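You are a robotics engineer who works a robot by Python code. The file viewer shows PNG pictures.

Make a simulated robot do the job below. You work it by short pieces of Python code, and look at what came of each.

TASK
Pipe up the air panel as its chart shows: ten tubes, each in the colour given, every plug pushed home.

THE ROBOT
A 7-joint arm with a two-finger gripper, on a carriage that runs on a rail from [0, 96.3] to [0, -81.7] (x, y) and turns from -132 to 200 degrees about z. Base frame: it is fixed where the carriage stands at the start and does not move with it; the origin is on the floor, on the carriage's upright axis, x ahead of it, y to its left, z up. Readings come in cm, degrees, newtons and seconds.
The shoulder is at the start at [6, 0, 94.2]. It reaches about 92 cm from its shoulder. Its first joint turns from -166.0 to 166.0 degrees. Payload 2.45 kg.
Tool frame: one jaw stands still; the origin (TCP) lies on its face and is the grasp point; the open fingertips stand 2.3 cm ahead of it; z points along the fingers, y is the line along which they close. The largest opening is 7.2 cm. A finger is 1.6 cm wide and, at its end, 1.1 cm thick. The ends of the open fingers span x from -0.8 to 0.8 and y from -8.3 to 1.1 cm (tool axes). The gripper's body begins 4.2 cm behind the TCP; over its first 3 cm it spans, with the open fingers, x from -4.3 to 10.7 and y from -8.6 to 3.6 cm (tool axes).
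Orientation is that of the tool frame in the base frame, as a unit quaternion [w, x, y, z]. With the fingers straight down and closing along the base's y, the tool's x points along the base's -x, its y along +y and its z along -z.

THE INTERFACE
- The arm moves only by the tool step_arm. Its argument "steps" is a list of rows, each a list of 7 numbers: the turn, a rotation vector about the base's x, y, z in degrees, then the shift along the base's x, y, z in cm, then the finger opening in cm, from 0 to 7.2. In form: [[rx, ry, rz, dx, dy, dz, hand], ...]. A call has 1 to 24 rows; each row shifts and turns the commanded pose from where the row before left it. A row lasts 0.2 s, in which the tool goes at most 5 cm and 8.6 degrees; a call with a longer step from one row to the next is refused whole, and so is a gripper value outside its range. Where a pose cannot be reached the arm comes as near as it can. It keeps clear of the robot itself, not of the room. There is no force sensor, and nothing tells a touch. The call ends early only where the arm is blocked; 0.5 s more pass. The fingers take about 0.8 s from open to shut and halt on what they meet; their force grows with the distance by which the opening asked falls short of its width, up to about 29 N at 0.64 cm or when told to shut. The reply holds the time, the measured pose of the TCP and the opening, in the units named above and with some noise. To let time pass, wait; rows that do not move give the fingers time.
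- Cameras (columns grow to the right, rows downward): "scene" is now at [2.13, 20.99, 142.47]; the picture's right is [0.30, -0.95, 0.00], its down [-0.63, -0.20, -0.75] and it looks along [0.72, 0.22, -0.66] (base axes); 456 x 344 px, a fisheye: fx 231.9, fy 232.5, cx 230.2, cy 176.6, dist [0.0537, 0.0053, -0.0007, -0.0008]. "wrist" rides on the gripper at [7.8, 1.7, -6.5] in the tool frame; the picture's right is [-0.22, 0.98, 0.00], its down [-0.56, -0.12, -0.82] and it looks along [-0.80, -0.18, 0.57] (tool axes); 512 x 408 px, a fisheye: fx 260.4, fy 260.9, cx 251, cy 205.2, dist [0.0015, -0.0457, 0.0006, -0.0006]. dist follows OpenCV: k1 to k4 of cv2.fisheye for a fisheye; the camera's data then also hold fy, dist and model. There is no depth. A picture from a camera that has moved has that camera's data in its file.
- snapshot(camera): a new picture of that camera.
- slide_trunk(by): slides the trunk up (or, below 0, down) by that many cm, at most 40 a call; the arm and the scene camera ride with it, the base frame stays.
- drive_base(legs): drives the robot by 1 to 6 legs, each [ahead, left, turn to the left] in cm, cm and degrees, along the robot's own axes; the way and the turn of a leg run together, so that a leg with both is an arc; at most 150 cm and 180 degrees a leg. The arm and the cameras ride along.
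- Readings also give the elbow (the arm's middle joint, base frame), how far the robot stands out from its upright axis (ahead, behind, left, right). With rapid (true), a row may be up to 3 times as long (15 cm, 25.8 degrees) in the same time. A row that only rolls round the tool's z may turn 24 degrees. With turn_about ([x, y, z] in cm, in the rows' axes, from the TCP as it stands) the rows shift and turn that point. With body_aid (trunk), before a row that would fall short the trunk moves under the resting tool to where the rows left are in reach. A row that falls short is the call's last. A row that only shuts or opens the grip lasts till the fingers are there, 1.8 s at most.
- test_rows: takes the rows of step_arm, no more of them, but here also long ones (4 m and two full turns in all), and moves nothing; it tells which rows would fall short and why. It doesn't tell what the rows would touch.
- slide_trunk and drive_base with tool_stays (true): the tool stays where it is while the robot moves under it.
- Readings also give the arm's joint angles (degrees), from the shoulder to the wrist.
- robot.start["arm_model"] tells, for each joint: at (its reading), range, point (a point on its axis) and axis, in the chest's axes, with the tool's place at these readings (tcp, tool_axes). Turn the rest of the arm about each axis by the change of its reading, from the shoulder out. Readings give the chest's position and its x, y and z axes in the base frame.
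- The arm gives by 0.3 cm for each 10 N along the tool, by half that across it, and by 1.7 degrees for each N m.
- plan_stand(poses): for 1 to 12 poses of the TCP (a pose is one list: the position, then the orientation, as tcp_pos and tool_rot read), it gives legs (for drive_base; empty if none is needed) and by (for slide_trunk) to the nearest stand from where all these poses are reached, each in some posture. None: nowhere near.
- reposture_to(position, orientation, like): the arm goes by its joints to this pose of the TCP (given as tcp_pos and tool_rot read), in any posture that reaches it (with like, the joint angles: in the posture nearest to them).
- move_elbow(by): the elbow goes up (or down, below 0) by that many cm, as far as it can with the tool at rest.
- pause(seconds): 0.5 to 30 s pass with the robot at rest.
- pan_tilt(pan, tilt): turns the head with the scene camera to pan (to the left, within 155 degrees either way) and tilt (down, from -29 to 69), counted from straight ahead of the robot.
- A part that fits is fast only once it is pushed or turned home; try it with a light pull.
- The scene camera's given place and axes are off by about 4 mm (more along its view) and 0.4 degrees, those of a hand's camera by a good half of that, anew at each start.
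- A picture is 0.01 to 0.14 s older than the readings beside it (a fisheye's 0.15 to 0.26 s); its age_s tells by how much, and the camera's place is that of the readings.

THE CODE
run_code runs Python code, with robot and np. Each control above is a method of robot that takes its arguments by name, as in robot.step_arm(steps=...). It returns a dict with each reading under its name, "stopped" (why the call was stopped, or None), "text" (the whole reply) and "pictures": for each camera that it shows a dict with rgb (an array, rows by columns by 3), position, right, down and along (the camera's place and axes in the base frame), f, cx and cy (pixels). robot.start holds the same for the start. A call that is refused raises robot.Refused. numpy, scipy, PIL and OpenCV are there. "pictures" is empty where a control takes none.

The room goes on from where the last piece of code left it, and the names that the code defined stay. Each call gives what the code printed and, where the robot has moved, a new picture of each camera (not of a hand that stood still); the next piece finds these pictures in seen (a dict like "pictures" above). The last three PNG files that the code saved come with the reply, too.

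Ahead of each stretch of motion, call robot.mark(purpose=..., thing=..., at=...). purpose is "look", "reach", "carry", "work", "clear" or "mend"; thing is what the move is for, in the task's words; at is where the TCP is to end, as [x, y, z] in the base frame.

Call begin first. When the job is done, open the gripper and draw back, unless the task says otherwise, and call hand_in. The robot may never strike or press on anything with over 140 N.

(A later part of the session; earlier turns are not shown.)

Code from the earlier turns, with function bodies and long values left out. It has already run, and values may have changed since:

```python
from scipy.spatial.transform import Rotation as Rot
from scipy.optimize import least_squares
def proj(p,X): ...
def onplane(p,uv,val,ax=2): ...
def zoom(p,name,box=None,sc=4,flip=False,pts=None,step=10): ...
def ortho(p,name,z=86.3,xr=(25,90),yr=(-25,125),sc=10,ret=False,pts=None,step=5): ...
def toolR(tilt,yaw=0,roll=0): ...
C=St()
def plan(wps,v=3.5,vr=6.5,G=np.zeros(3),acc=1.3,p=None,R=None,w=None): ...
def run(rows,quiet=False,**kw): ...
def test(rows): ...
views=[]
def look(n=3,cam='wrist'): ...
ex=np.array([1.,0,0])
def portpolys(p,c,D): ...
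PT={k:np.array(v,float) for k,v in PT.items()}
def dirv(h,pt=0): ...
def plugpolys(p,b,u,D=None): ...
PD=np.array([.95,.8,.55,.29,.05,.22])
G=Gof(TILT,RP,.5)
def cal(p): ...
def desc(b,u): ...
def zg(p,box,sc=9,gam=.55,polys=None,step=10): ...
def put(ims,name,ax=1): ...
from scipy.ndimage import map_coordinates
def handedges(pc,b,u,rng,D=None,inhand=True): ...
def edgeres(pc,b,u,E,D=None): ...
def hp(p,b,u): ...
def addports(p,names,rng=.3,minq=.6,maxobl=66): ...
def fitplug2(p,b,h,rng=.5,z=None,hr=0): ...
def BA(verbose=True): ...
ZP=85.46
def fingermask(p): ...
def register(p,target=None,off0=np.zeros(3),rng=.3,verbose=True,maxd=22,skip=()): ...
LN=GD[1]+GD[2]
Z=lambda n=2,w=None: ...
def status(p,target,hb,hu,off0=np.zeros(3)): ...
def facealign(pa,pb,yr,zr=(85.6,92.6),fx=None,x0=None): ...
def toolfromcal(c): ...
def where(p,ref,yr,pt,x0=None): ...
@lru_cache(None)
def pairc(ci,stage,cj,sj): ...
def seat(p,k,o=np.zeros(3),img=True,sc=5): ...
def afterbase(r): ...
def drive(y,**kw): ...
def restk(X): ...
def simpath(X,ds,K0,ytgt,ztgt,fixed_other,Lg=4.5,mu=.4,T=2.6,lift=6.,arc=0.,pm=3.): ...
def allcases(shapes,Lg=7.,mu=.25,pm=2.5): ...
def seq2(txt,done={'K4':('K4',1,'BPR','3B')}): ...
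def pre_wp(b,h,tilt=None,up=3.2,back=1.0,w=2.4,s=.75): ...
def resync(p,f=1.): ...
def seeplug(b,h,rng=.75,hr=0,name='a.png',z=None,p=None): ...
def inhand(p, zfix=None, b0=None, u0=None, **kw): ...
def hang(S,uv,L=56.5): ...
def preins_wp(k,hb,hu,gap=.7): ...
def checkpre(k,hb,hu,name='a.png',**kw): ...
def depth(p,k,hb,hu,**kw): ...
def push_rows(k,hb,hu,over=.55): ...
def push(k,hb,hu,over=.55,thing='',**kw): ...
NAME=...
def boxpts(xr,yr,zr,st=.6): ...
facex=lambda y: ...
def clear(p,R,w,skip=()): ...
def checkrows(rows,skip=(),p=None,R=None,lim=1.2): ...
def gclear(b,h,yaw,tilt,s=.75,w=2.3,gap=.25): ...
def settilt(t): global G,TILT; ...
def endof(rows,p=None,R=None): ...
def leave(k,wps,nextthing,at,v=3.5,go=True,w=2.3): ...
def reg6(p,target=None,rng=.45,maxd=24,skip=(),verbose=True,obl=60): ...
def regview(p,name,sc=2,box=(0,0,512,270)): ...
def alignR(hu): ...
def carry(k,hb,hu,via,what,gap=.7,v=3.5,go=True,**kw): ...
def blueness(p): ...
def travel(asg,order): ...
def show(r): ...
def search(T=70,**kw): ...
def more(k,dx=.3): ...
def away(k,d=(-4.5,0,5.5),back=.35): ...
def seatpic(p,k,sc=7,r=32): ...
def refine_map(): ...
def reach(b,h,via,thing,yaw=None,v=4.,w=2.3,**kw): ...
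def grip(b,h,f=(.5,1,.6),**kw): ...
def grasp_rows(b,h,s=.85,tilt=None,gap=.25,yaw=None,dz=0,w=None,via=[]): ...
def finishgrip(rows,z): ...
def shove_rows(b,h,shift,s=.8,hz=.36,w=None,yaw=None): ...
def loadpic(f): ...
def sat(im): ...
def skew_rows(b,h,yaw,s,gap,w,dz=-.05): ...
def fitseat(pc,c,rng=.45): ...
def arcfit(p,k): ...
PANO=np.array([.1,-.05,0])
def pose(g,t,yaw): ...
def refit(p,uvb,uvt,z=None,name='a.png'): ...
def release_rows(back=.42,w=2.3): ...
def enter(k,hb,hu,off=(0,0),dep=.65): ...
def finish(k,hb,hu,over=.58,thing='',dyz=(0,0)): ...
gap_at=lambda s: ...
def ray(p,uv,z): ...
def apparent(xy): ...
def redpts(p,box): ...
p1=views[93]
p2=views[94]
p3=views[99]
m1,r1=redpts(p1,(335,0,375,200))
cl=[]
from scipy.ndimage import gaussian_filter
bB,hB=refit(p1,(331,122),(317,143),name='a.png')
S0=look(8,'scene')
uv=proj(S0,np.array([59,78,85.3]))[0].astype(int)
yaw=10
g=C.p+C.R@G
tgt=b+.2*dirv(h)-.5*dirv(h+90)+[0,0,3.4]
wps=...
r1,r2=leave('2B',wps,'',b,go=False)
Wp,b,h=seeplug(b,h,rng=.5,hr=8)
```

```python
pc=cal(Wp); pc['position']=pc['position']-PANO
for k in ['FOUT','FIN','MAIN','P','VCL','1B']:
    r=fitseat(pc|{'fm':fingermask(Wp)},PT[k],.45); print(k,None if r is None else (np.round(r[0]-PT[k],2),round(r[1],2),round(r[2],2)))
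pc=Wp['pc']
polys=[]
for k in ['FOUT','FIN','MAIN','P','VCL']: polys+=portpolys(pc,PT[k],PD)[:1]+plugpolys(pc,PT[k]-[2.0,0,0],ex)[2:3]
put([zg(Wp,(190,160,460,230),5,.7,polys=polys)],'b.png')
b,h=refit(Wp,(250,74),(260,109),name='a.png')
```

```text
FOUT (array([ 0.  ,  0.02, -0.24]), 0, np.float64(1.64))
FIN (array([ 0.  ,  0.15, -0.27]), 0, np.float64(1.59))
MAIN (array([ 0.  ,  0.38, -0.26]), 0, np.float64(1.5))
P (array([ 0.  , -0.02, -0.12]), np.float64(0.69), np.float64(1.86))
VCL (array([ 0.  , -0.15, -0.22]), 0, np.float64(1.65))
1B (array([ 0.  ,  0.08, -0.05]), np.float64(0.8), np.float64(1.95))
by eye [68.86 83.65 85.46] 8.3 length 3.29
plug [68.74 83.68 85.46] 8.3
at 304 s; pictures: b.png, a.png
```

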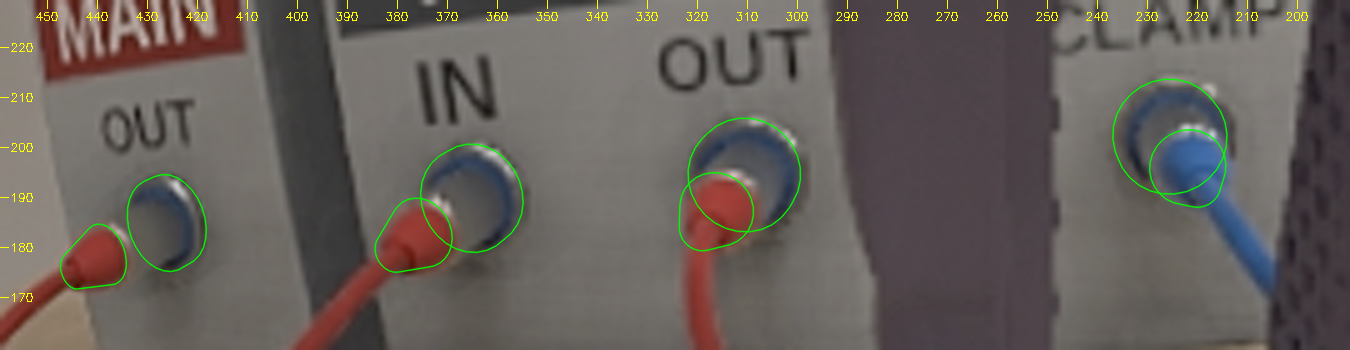

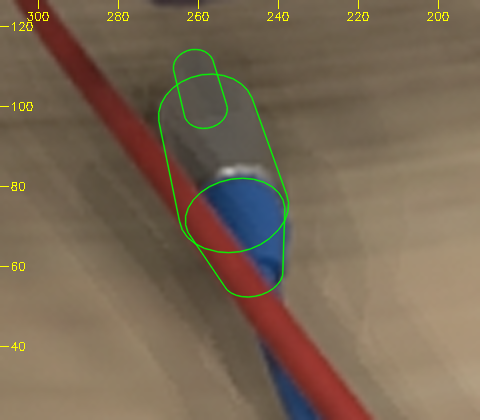

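```python
resync(Wp,np.array([.8,1,.7]))
yaw=10; R1=toolR(24,yaw); F=dirv(h); L=dirv(h+90)
pt=lambda s,fl,z:b+s*F+(fl-.59)*L+[0,0,z]
g=C.p+C.R@G-b; print('now',g@F,g@L+.59,g[2])
rows=plan([(pt(1.85,-.22,2.0),R1,2.35,1.2),(pt(1.9,-.05,1.32),R1,2.35,.6),(pt(1.8,.9,1.2),R1,2.35,.55),(pt(1.25,1.02,.45),R1,2.35,.6),(pt(.8,.95,-.03),R1,2.35,.5)],G=G,acc=.7,w=2.3)
p=C.p.copy();R=C.R.copy()
for x in rows:
    R=Rot.from_rotvec(np.radians(x[:3])).as_matrix()@R; p=p+x[3:6]; g=p+R@G-b; print(np.round([g@F,g@L+.59,g[2]],2))
checkrows(rows)
run(rows+Z(2,2.35))
Wp=look(); reg6(Wp); tp,tR=toolfromcal(Wp['pc']); print(tp-C.p,'tip over bench',(tp+tR@[.8,0,2.3])[2]-(ZP-.65))
put([zg(Wp,(185,70,305,195),7,.7,polys=plugpolys(Wp['pc'],b,dirv(h))[:3])],'a.png')
```

```text
tool-cmd [ 0.49 -0.51  0.03] [-0.2   0.1  -0.25]
now 0.4377266615236405 -0.3655980190218383 3.4440500452215446
[ 0.76 -0.38  3.28]
[ 1.52 -0.34  2.69]
[ 1.85 -0.22  1.99]
[ 1.89 -0.12  1.45]
[1.91 0.26 1.27]
[1.86 0.76 1.24]
[1.61 0.95 0.97]
[1.3  1.01 0.52]
[1.   1.   0.17]
[ 0.8   0.95 -0.03]
clearance {}
t 306.4 rows 12 tcp [68.81 85.01 87.49] err [0.08 0.39 0.13] [-0.07  0.11  0.2 ] w 2.26 stopped None
reg [ 0.05 -0.01 -0.02] [ 0.   -0.01  0.07] VOP:9.3 MAIN:0.4 P:0.4 seats {'MAIN': 1.88, 'P': 1.93}
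[-0.1   0.3   0.05] tip over bench 0.17272592298624545
at 306 s; pictures: scene, wrist, a.png
```

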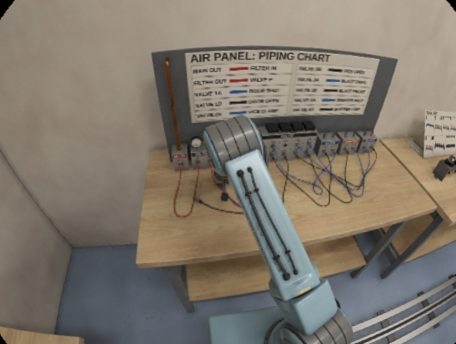

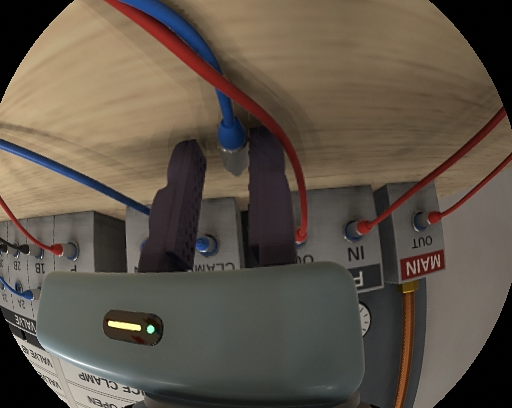

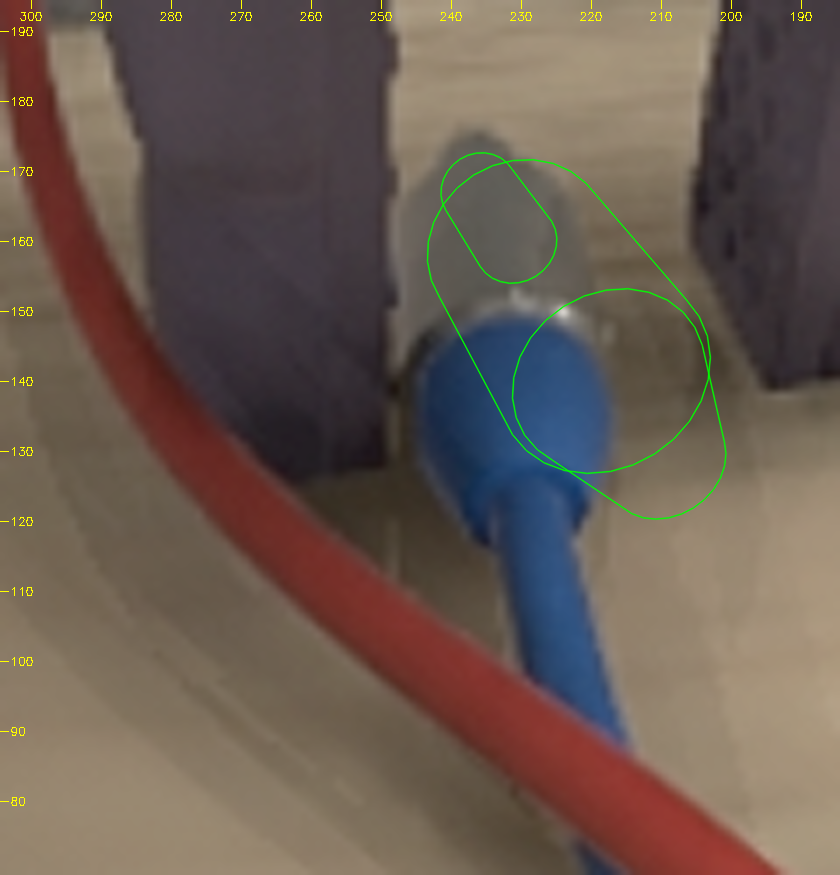

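```python
pc=Wp['pc']
def fit5(pc,b,h,pit,rngs=(4,3,2,1.5,1.5)):
    x=np.ones(4)
    def un(x):
        pt_=np.radians(pit+20*(x[3]-1)); u=dirv(h+20*(x[2]-1))*np.cos(pt_)+[0,0,np.sin(pt_)]
        return b+[x[0]-1,x[1]-1,0],u
    for rg in rngs:
        bb,u=un(x); E=handedges(pc,bb,u,rg)
        r=least_squares(lambda x:edgeres(pc,*un(x),E),x,diff_step=.004,loss='cauchy'); x=r.x
    bb,u=un(x); return bb,u,h+20*(x[2]-1),pit+20*(x[3]-1),r.cost
b0=onplane(pc,(231,136),ZP)[0]; print(b0)
ims=[]
for pit in (0,6):
    bb,u,hh,pp,c=fit5(pc,b0,1,pit); print(bb,hh,pp,c)
    ims.append(zg(Wp,(200,100,265,190),7,.7,polys=plugpolys(pc,bb,u)))
put(ims,'a.png')
tp,tR=toolfromcal(pc); print('tool',tR.T@(bb-tp),'s',(tp+tR@G-bb)@u)
```

```text
[68.51 84.26 85.46]
[68.57 84.27 85.46] -0.6985446775162316 3.722611741171189 24.94633313331585
[68.57 84.27 85.46] -0.8083834154492129 3.6318225092522995 24.607171272904715
tool [ 0.95 -0.62  1.71] s 0.8085251479869359
at 306 s; pictures: a.png
```

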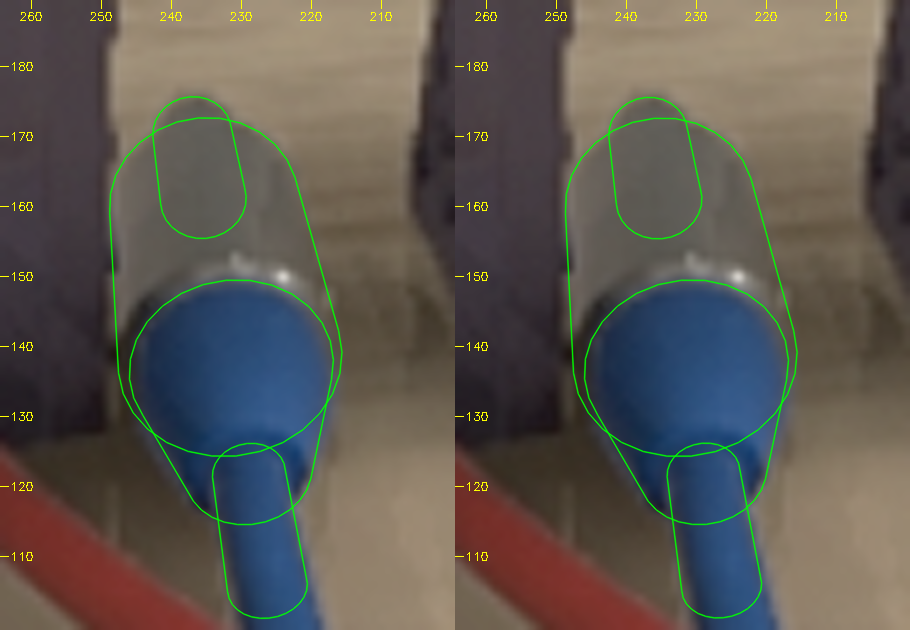

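```python
resync(Wp,np.array([.7,.7,.7]))
g=C.p+C.R@G; R1=toolR(24,3)
rows=plan([(g+[-.05,0,-.03],R1,1.3,.5)],G=G,acc=.8,w=2.35)+[[0,0,0,0,0,0,0]]+Z(2,0)
print(np.round(rows,2))
Wg,hb,hu=finishgrip(rows,ZP)
put([zg(Wg,(195,105,280,195),7,.7,polys=hp(Wg,hb,hu)),zg(Wg,(195,105,280,195),7,.7)],'b.png')
```

```text
tool-cmd [-0.1   0.3   0.05] [-0.16  0.16  0.14]
[[ 0.01 -0.01 -0.88  0.    0.01 -0.    2.22]
 [ 0.03 -0.03 -2.65  0.    0.03 -0.01  1.83]
 [ 0.03 -0.03 -2.65  0.    0.03 -0.01  1.43]
 [ 0.01 -0.01 -0.88  0.    0.01 -0.    1.3 ]
 [ 0.    0.    0.    0.    0.    0.    0.  ]
 [ 0.    0.    0.    0.    0.    0.    0.  ]
 [ 0.    0.    0.    0.    0.    0.    0.  ]]
clearance {}
t 308.7 rows 7 tcp [68.86 85.07 87.42] err [0.19 0.16 0.06] [ 0.03 -0.01  0.17] w 1.16 stopped None
reg [ 0.06 -0.07 -0.02] [ 0.01 -0.07  0.09] FOUT:0.3 VOP:0.6 MAIN:1.2 P:0.8 seats {'FOUT': 2.03, 'MAIN': 1.72, 'P': 1.94}
tool-cmd [-0.02  0.13  0.04] tip over bench 0.17
band [ 0.79 -0.64  1.82] grip at s=0.64, axis above G -0.03, tilt 21.3 yaw 0.3 rms 0.48
at 309 s; pictures: scene, wrist, b.png
```

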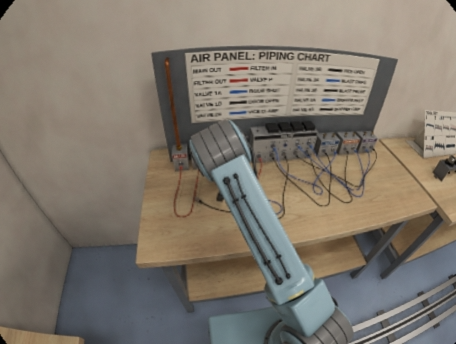

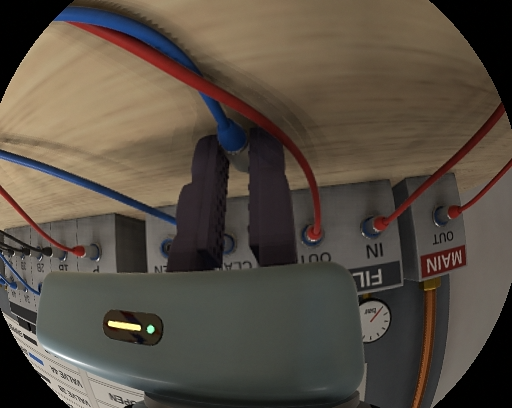

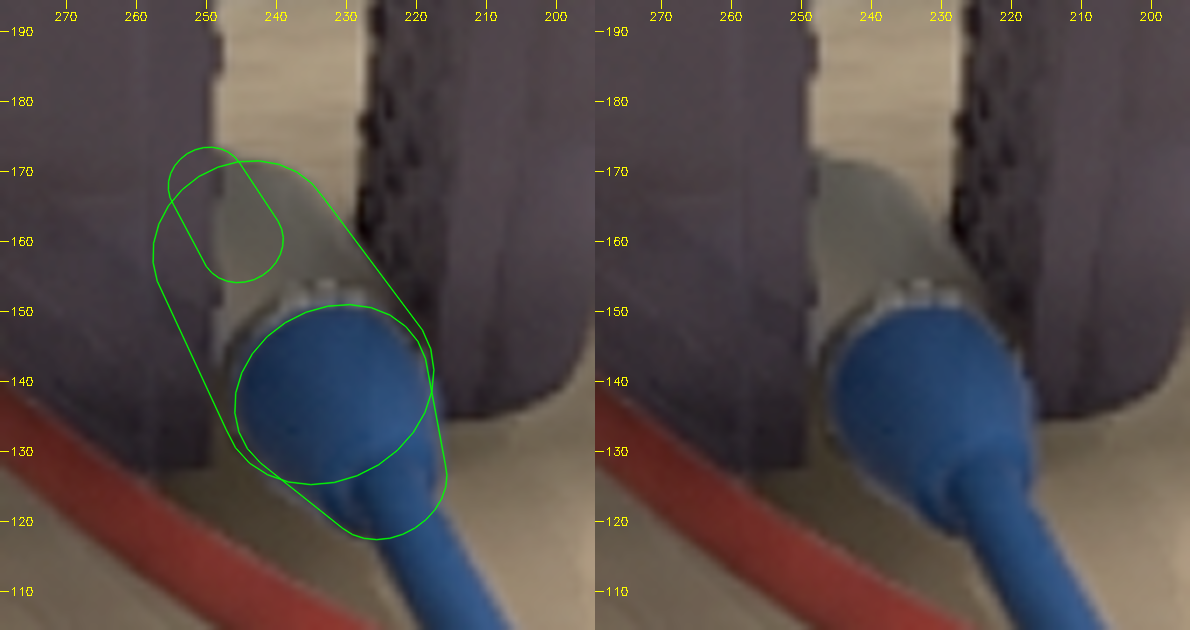

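```python
tip=hb+LN*hu; nose=C.p+C.R@tip; print(nose)
wps=[(nose+[-.3,-1.6,2.2],toolR(24,-2),0,1.5),(np.array([70.3,77,91.3]),toolR(24,-12),0,2.2),(np.array([70.3,64,96.]),toolR(23.5,-16),0,2.2)]
rows=plan(wps,G=tip,acc=.8,v=2.2); print(len(rows)); checkrows(rows); print(test(rows))
robot.mark(purpose='carry',thing='blue tube plug to '+NAME['2A'],at=(PT['2A']-[.7,0,0]-alignR(hu)@tip).tolist())
run(rows+Z(2))
Wm=look(); reg6(Wm); b2,u2=inhand(Wm,None,hb,hu,tsig=3,bsig=.2)
S0=look(3,'scene'); ortho(S0,'b.png',z=85.3,xr=(40,84),yr=(45,105),sc=17)
zoom(Wm,'a.png',None,2,flip=True,step=50)
```

```text
[72.31 84.57 85.58]
14
clearance {}
every row is in reach
t 312.0 rows 16 tcp [67.09 65.87 97.94] err [0.08 0.28 0.09] [ 0.24 -0.31 -0.03] w 1.16 stopped None
reg [-0.03  0.02 -0.01] [ 0.01  0.   -0.  ] VOP:0.0 3B:0.0 seats {'3B': 1.91}
band [ 1.   -0.55  1.6 ] grip at s=0.91, axis above G 0.11, tilt 20.5 yaw -0.1 rms 0.61
at 312 s; pictures: scene, wrist, b.png, a.png
```

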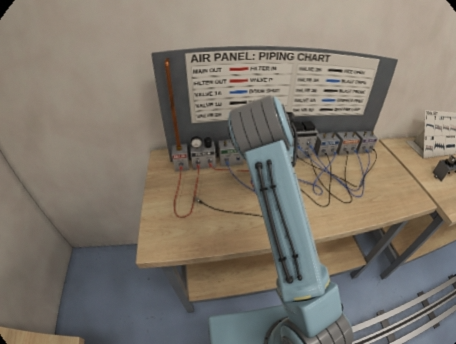

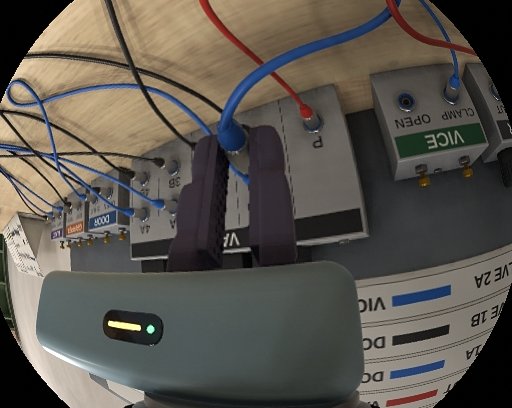

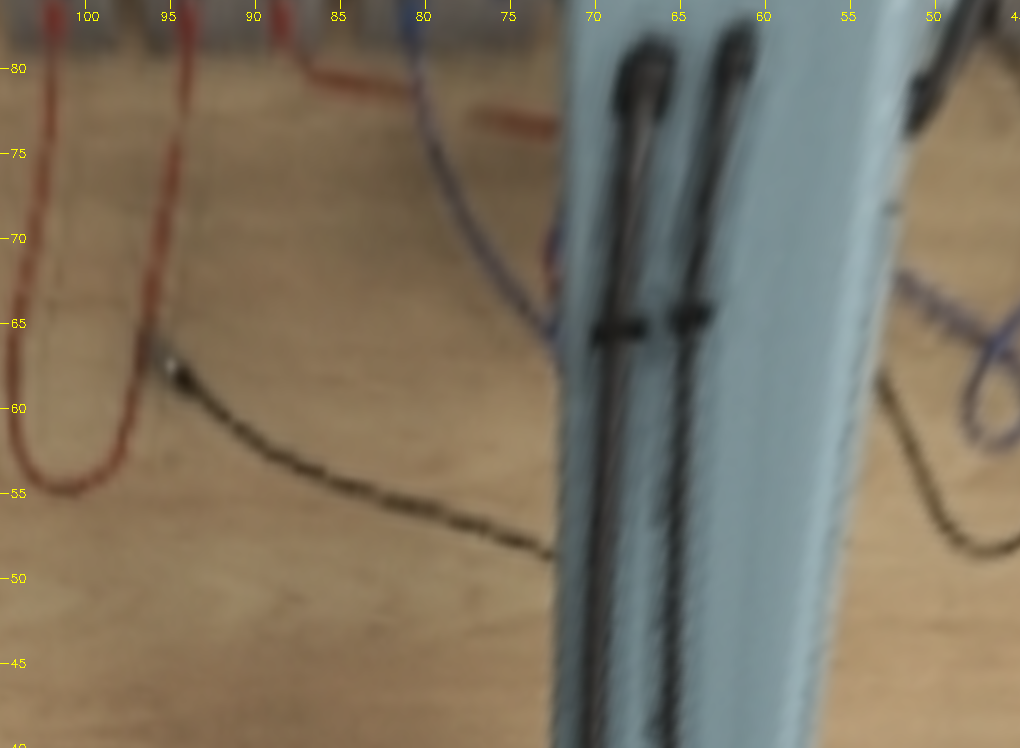

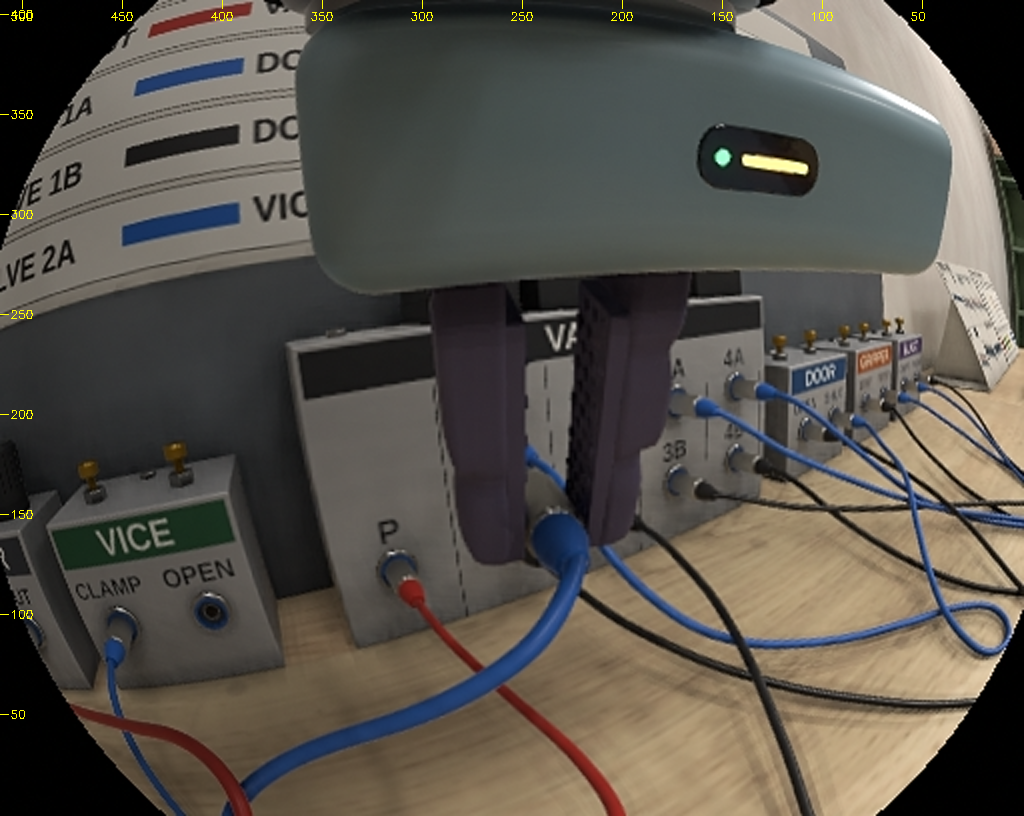

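```python
wps=[(np.array([73.5,57.5,96.2]),toolR(23,-12),0,1.5)]
rows=plan(wps,G=tip,acc=.7,v=1.5); print(len(rows)); checkrows(rows)
run(rows+Z(2))
Wm=look(); reg6(Wm); b2,u2=inhand(Wm,None,hb,hu,tsig=3,bsig=.2)
S0=look(3,'scene'); ortho(S0,'b.png',z=85.3,xr=(40,84),yr=(45,105),sc=17)
zoom(Wm,'a.png',None,2,flip=True,step=50)
```

```text
8
clearance {}
t 314.1 rows 10 tcp [70.3  59.1  98.09] err [0.18 0.24 0.01] [-0.14 -0.19 -0.09] w 1.16 stopped None
reg [-0.02  0.06  0.11] [-0.01  0.01  0.02] P:0.3 4A:0.1 4B:0.0 VOP:0.2 seats {'P': 1.99, '4A': 1.91, '4B': 1.93}
band [ 0.85 -0.62  1.76] grip at s=0.71, axis above G 0.01, tilt 21.0 yaw 0.6 rms 0.47
at 314 s; pictures: scene, wrist, b.png, a.png
```

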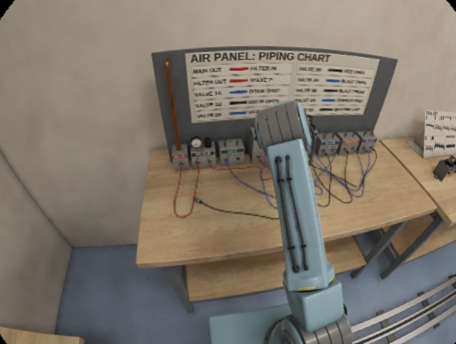

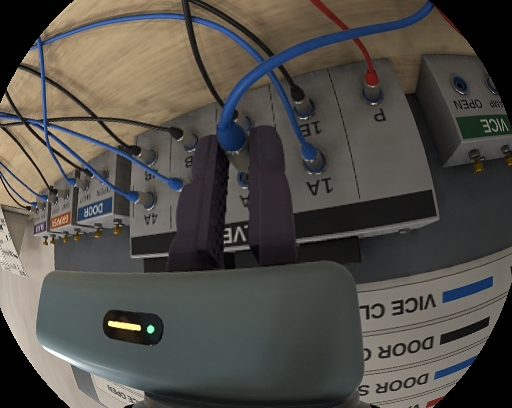

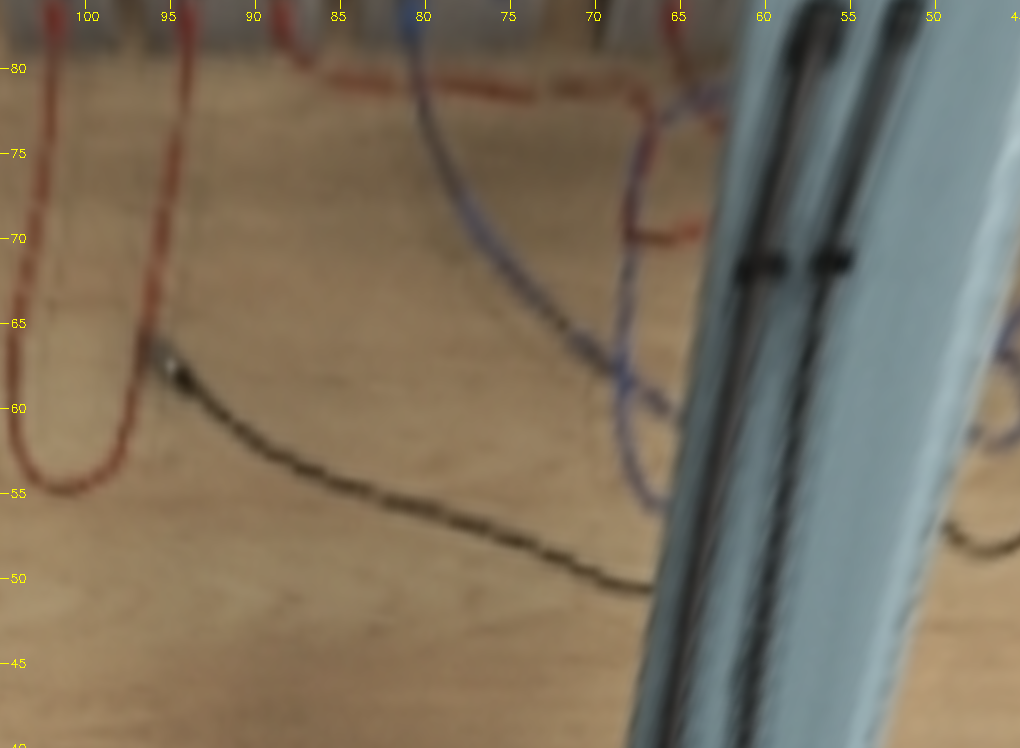

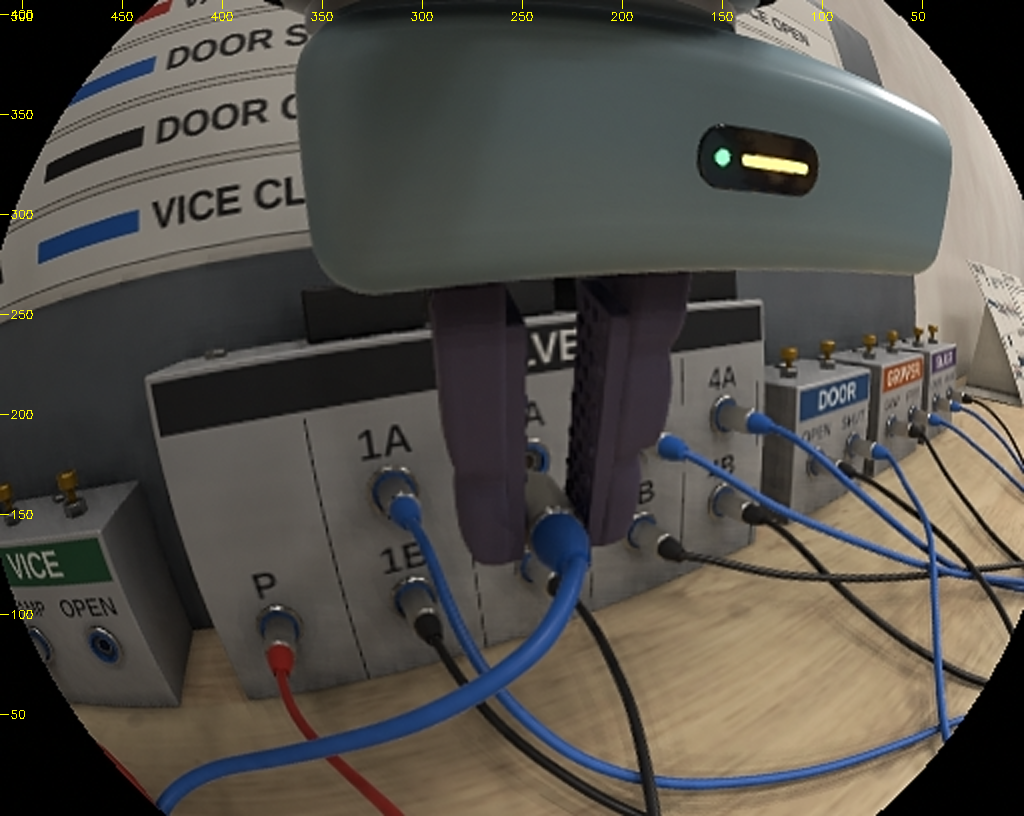

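```python
settilt(22.5)
via=[(np.array([77.0,55.0,94.8]),-4,1.3)]
rows=carry('2A',hb,hu,via,'blue tube plug',go=False,v=1.4)
Wi,hb,hu=carry('2A',hb,hu,via,'blue tube plug',v=1.4)
print(arcfit(Wi,'2A'),hb,hu)
put([zg(Wi,(215,125,265,195),9,.7,polys=hp(Wi,hb,hu)[:3]+portpolys(Wi['pc'],PT['2A'],PD)[:3]),zg(Wi,(215,125,265,195),9,.7)],'a.png')
S0=look(3,'scene'); ortho(S0,'b.png',z=85.3,xr=(44,92),yr=(45,105),sc=17)
checkrows(push_rows('2A',hb,hu,.2),skip=('2A',))
```

```text
8 rows
clearance {}
8 rows
clearance {}
t 316.2 rows 10 tcp [76.27 55.22 95.82] err [0.16 0.13 0.04] [ 0.25  0.01 -0.07] w 1.16 stopped None
reg [0.1  0.06 0.13] [-0.02  0.01 -0.05] 3A:0.3 3B:0.3 1B:0.4 4B:0.2 P:0.3 seats {'3A': 1.98, '3B': 2.0, '1B': 1.99, '4B': 1.97, 'P': 1.92}
tool-cmd [-0.14  0.19  0.03] [ 0.18  0.19 -0.17]
band [ 0.79 -0.64  1.82] grip at s=0.62, axis above G -0.03, tilt 20.9 yaw 0.1 rms 0.46
tip-port [-0.84  0.18  0.03] axis [1.   0.   0.01]
(array([-0.01,  0.06]), 23) [ 0.79 -0.64  1.82] [-0.93  0.    0.36]
clearance {'fix': (0.6, 'block39', 6), 'mov': (0.6, 'block39', 6)}
at 316 s; pictures: scene, wrist, a.png, b.png
```

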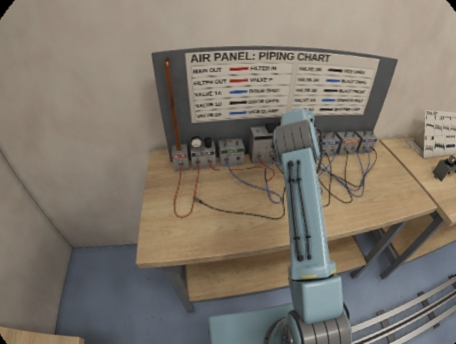

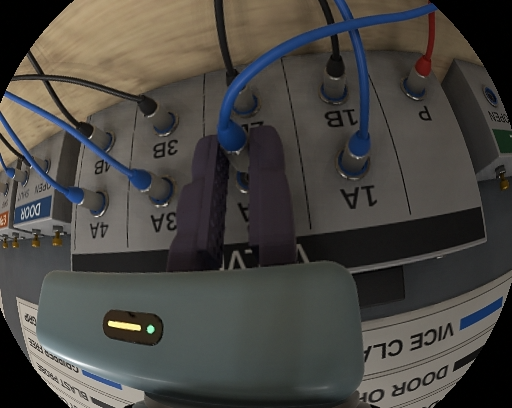

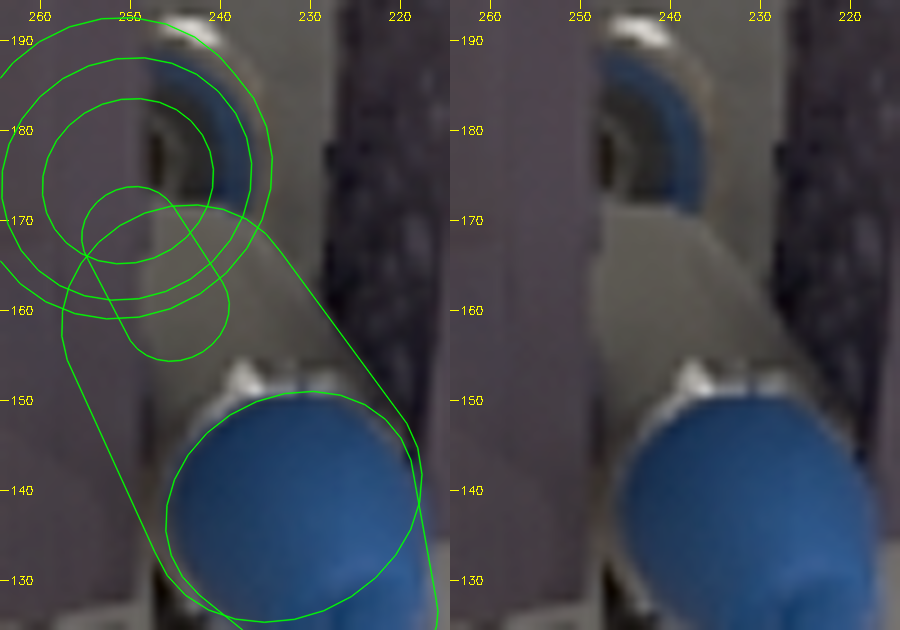

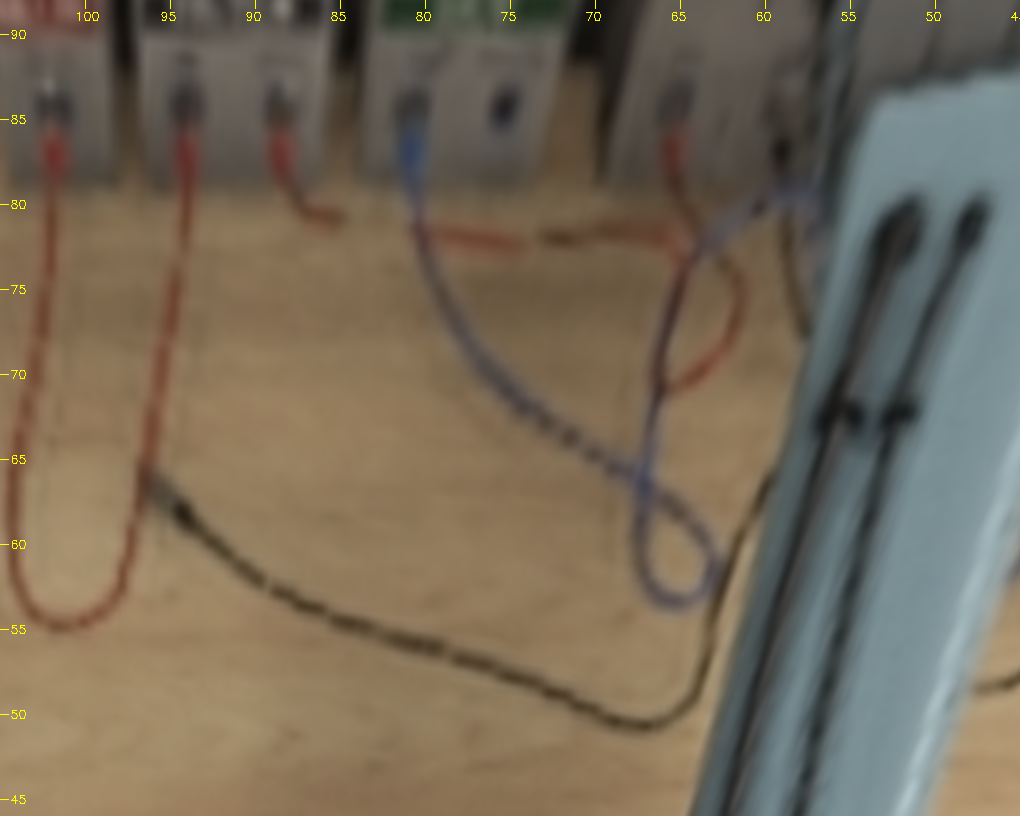

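```python
We=enter('2A',hb,hu,off=(-.02,-.02),dep=.68)
```

```text
t 317.7 rows 7 tcp [77.63 55.11 95.83] err [0.14 0.04 0.08] [-0.04 -0.11  0.23] w 1.16 stopped None
reg [-0.01  0.01  0.06] [-0.   -0.01  0.04] 3A:0.2 1A:0.2 3B:0.3 1B:0.5 4B:0.5 P:0.6 seats {'3A': 1.99, '1A': 1.95, '3B': 1.97, '1B': 1.95, '4B': 1.93, 'P': 1.87}
nose-port [ 0.57 -0.02  0.05] slip 0.06 give cam [-0.05  0.    0.02] give joints [-0.16  0.1   0.07] turn [-0.04 -0.11  0.23]
at 318 s; pictures: scene, wrist, a.png
```

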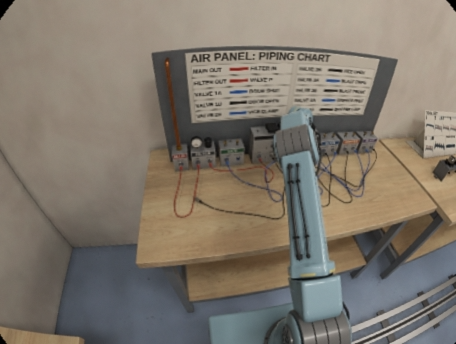

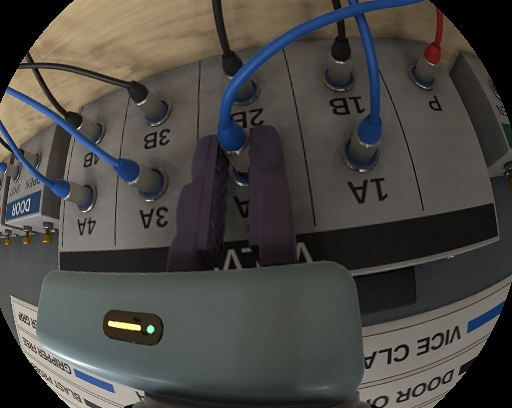

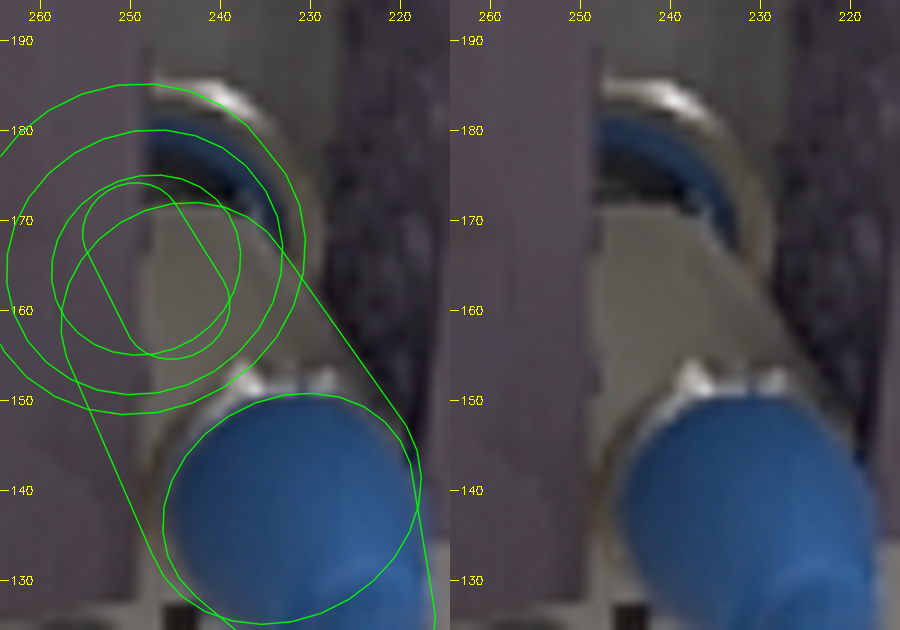

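```python
Wh,d=finish('2A',hb,hu,over=.6,thing='B2')
print(clear(*toolfromcal(Wh['pc']),1.18,('2A',)))
S0=look(6,'scene'); ortho(S0,'b.png',z=85.3,xr=(44,92),yr=(48,108),sc=17)
```

```text
t 319.2 rows 7 tcp [78.78 55.16 95.84] err [-0.17  0.09  0.09] [0.09 0.48 0.13] w 1.16 stopped None
reg [-0.12 -0.08  0.14] [-0.01 -0.05  0.06] 3A:0.3 1A:0.1 3B:0.4 1B:0.4 4B:0.5 P:0.7 seats {'3A': 1.94, '1A': 1.95, '3B': 1.93, '1B': 1.91, '4B': 1.88, 'P': 1.84}
band(no slip) 1.93, slip 0.05, lateral [0.03 0.02] give [-0.46 -0.    0.05] pitch 0.46
{'body': (np.float64(1.4823158935168834), 'block40'), 'ring': (np.float64(3.5224324839700634), 'block40'), 'cam': (np.float64(8.816044797092458), '1A'), 'fix': (np.float64(0.656376139305408), 'block39'), 'mov': (np.float64(0.656564743903246), 'block39')}
at 319 s; pictures: scene, wrist, a.png, b.png
```

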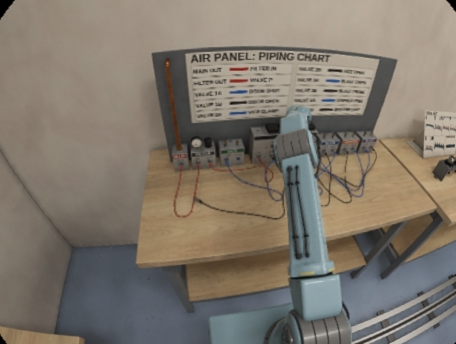

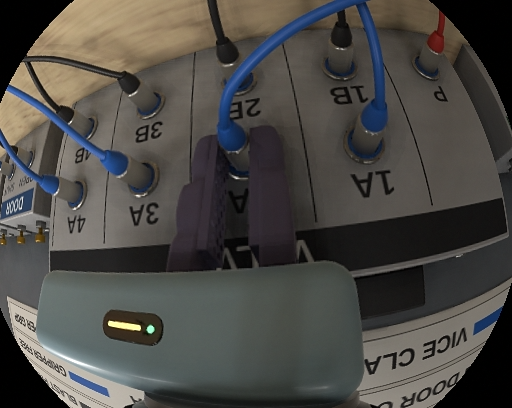

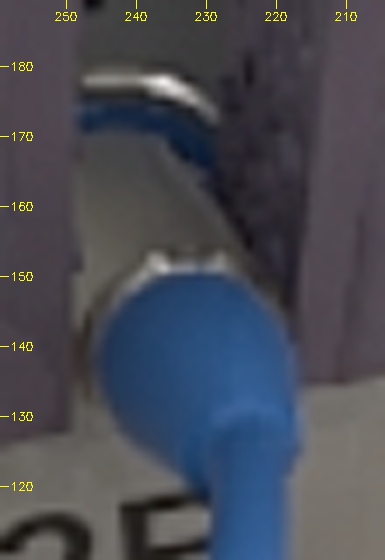

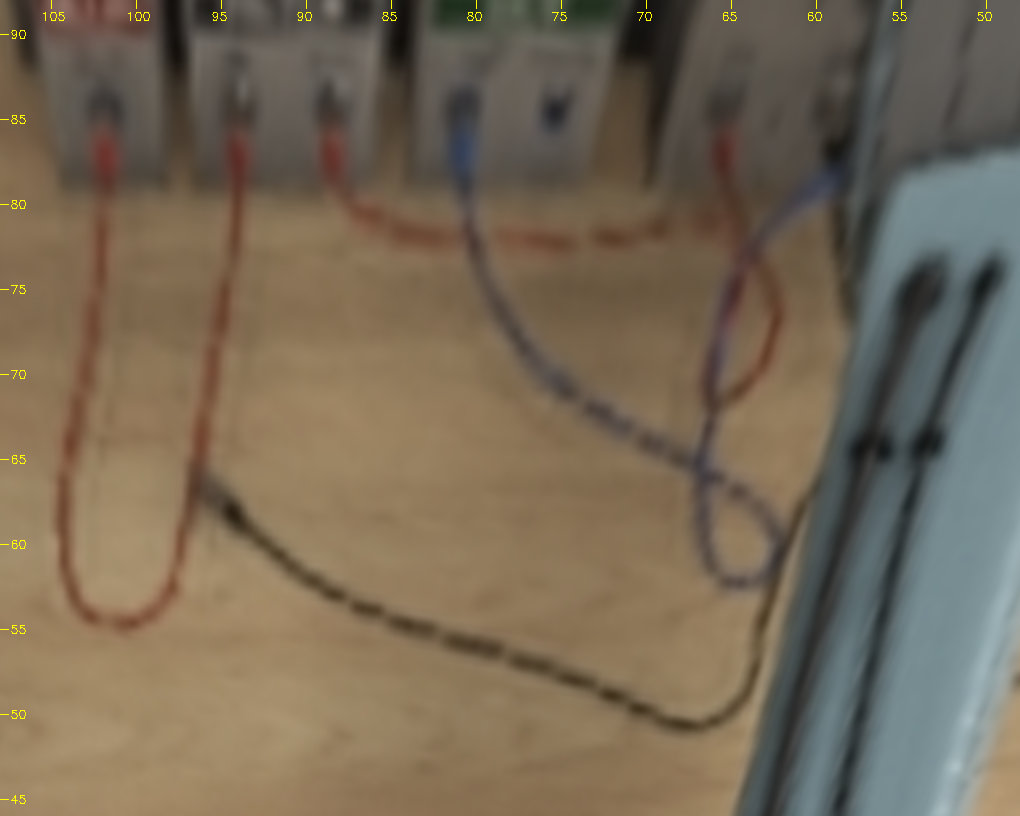

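```python
b=np.array([61.6,94.9,ZP]); h=45; yaw=38
g=C.p+C.R@G
tgt=b-.5*dirv(h)-.1*dirv(h+90)+[0,0,3.2]
wps=[(g+[-3.6,1.2,3.8],toolR(23,1),2.3,2.5),(np.array([69.5,68,98.]),toolR(24,12),2.3,3.8),(np.array([63,87,93.]),toolR(24,32),2.3,3.8),(tgt,toolR(24,yaw),2.3,2.2)]
r1,r2=leave('2A',wps,'',b,go=False); print(len(r1),len(r2)); print(test(r1+r2))
leave('2A',wps,'black tube plug for VICE OPEN',(b+.75*dirv(h)-toolR(24,yaw)@G).tolist())
settilt(24)
Wp=look(); reg6(Wp,maxd=40)
put([zg(Wp,(170,40,330,180),6,.7)],'a.png')
ortho(Wp['pc']|{'rgb':Wp['rgb']},'b.png',z=ZP,xr=(54,70),yr=(87,103),sc=50,step=1)
zoom(Wp,'c.png',None,2,flip=True,step=50)
```

```text
clearance {'fix': (0.62, 'block39', 3), 'mov': (0.62, 'block39', 3)}
4 18
every row is in reach
clearance {'fix': (0.62, 'block39', 3), 'mov': (0.62, 'block39', 3)}
t 324.6 rows 20 tcp [60.91 94.66 90.56] err [ 0.46  0.11 -0.01] [ 0.4  -0.05  0.15] w 2.31 stopped None
reg [-0.14 -0.11 -0.07] [ 0.   -0.04  0.05] FOUT:0.4 VCL:0.1 VOP:0.5 seats {'FOUT': 1.77, 'VCL': 1.86}
at 325 s; pictures: scene, wrist, a.png, b.png, c.png
```

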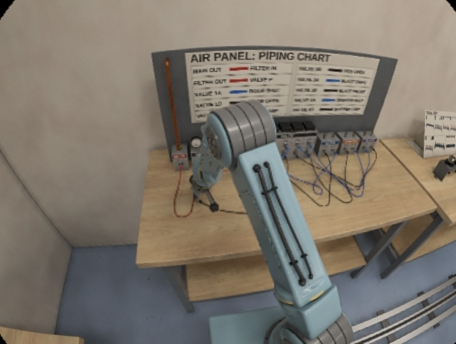

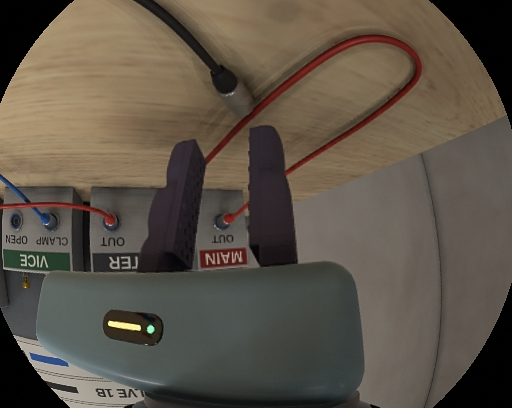

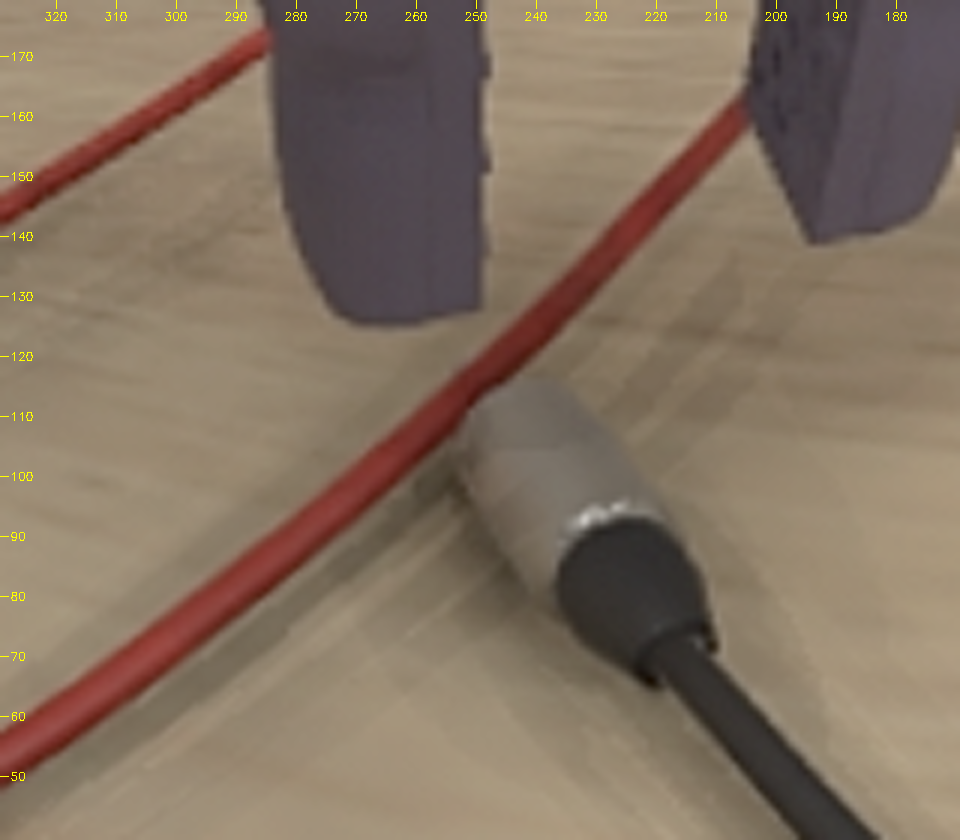

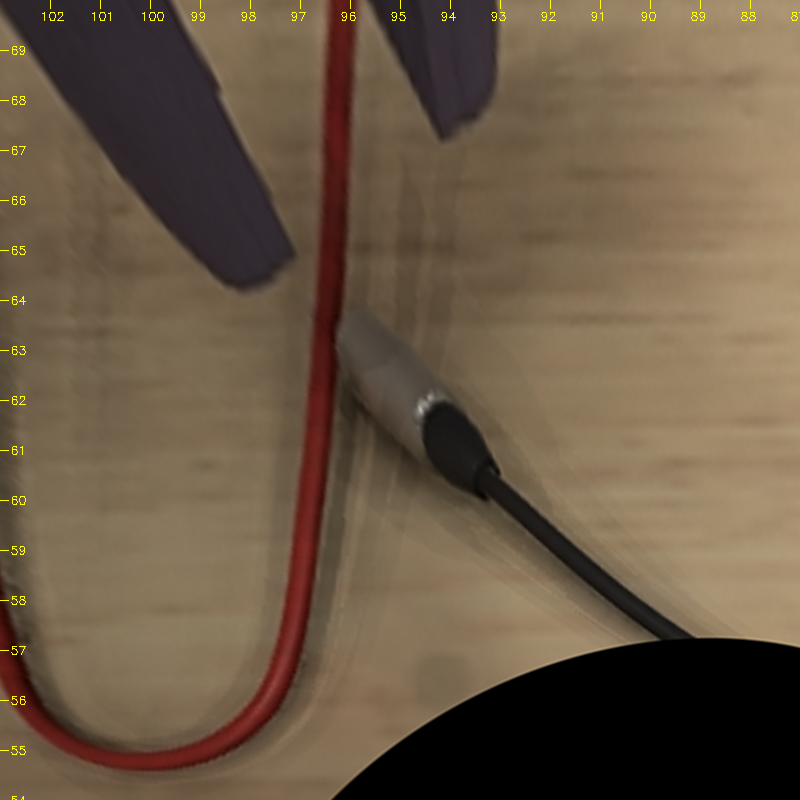

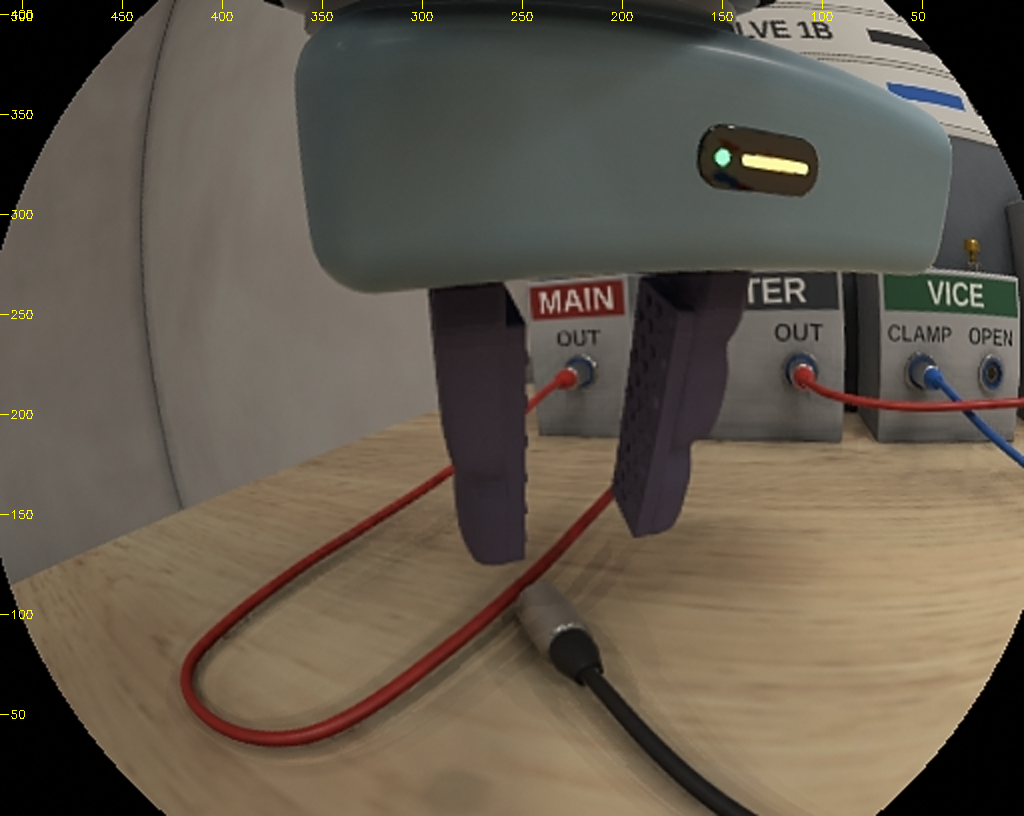

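```python
b,h=refit(Wp,(225,82),(246,114),name='a.png')
SS=S0
S0=look(4,'scene'); ortho(S0,'b.png',z=85.3,xr=(44,92),yr=(48,108),sc=17)
m1,r1=redpts(Wp,(0,195,100,218))
im=SS['rgb'].astype(float); rs=gaussian_filter(im[...,0]/(im.sum(2)+10),.6)
for u in (90,75,60,45,30,15,6):
    vs=np.where(m1[:,u])[0]
    if not len(vs): continue
    v=np.average(vs,weights=r1[vs,u]-.45); xs=np.arange(68,77,.05); X=np.array([onplane(Wp['pc'],(u,v),x,0)[0] for x in xs])
    s=map_coordinates(rs,proj(SS,X+[.9,0,0])[:,::-1].T,order=1); print(u,round(v,1),np.round(X[s.argmax()],1),round(s.max(),2))
```

```text
by eye [61.1  93.94 85.46] 43.2 length 3.24
plug [61.16 94.03 85.46] 44.8
90 208.5 [74.7 86.6 88.6] 0.44
75 205.7 [74.  85.3 88.6] 0.43
60 204.1 [73.8 83.9 88.5] 0.43
45 203.4 [73.6 82.5 88.5] 0.42
30 204.2 [68.  83.2 89.8] 0.4
15 205.0 [73.5 79.1 88.7] 0.42
6 205.3 [73.2 78.1 88.8] 0.43
at 325 s; pictures: a.png, b.png
```

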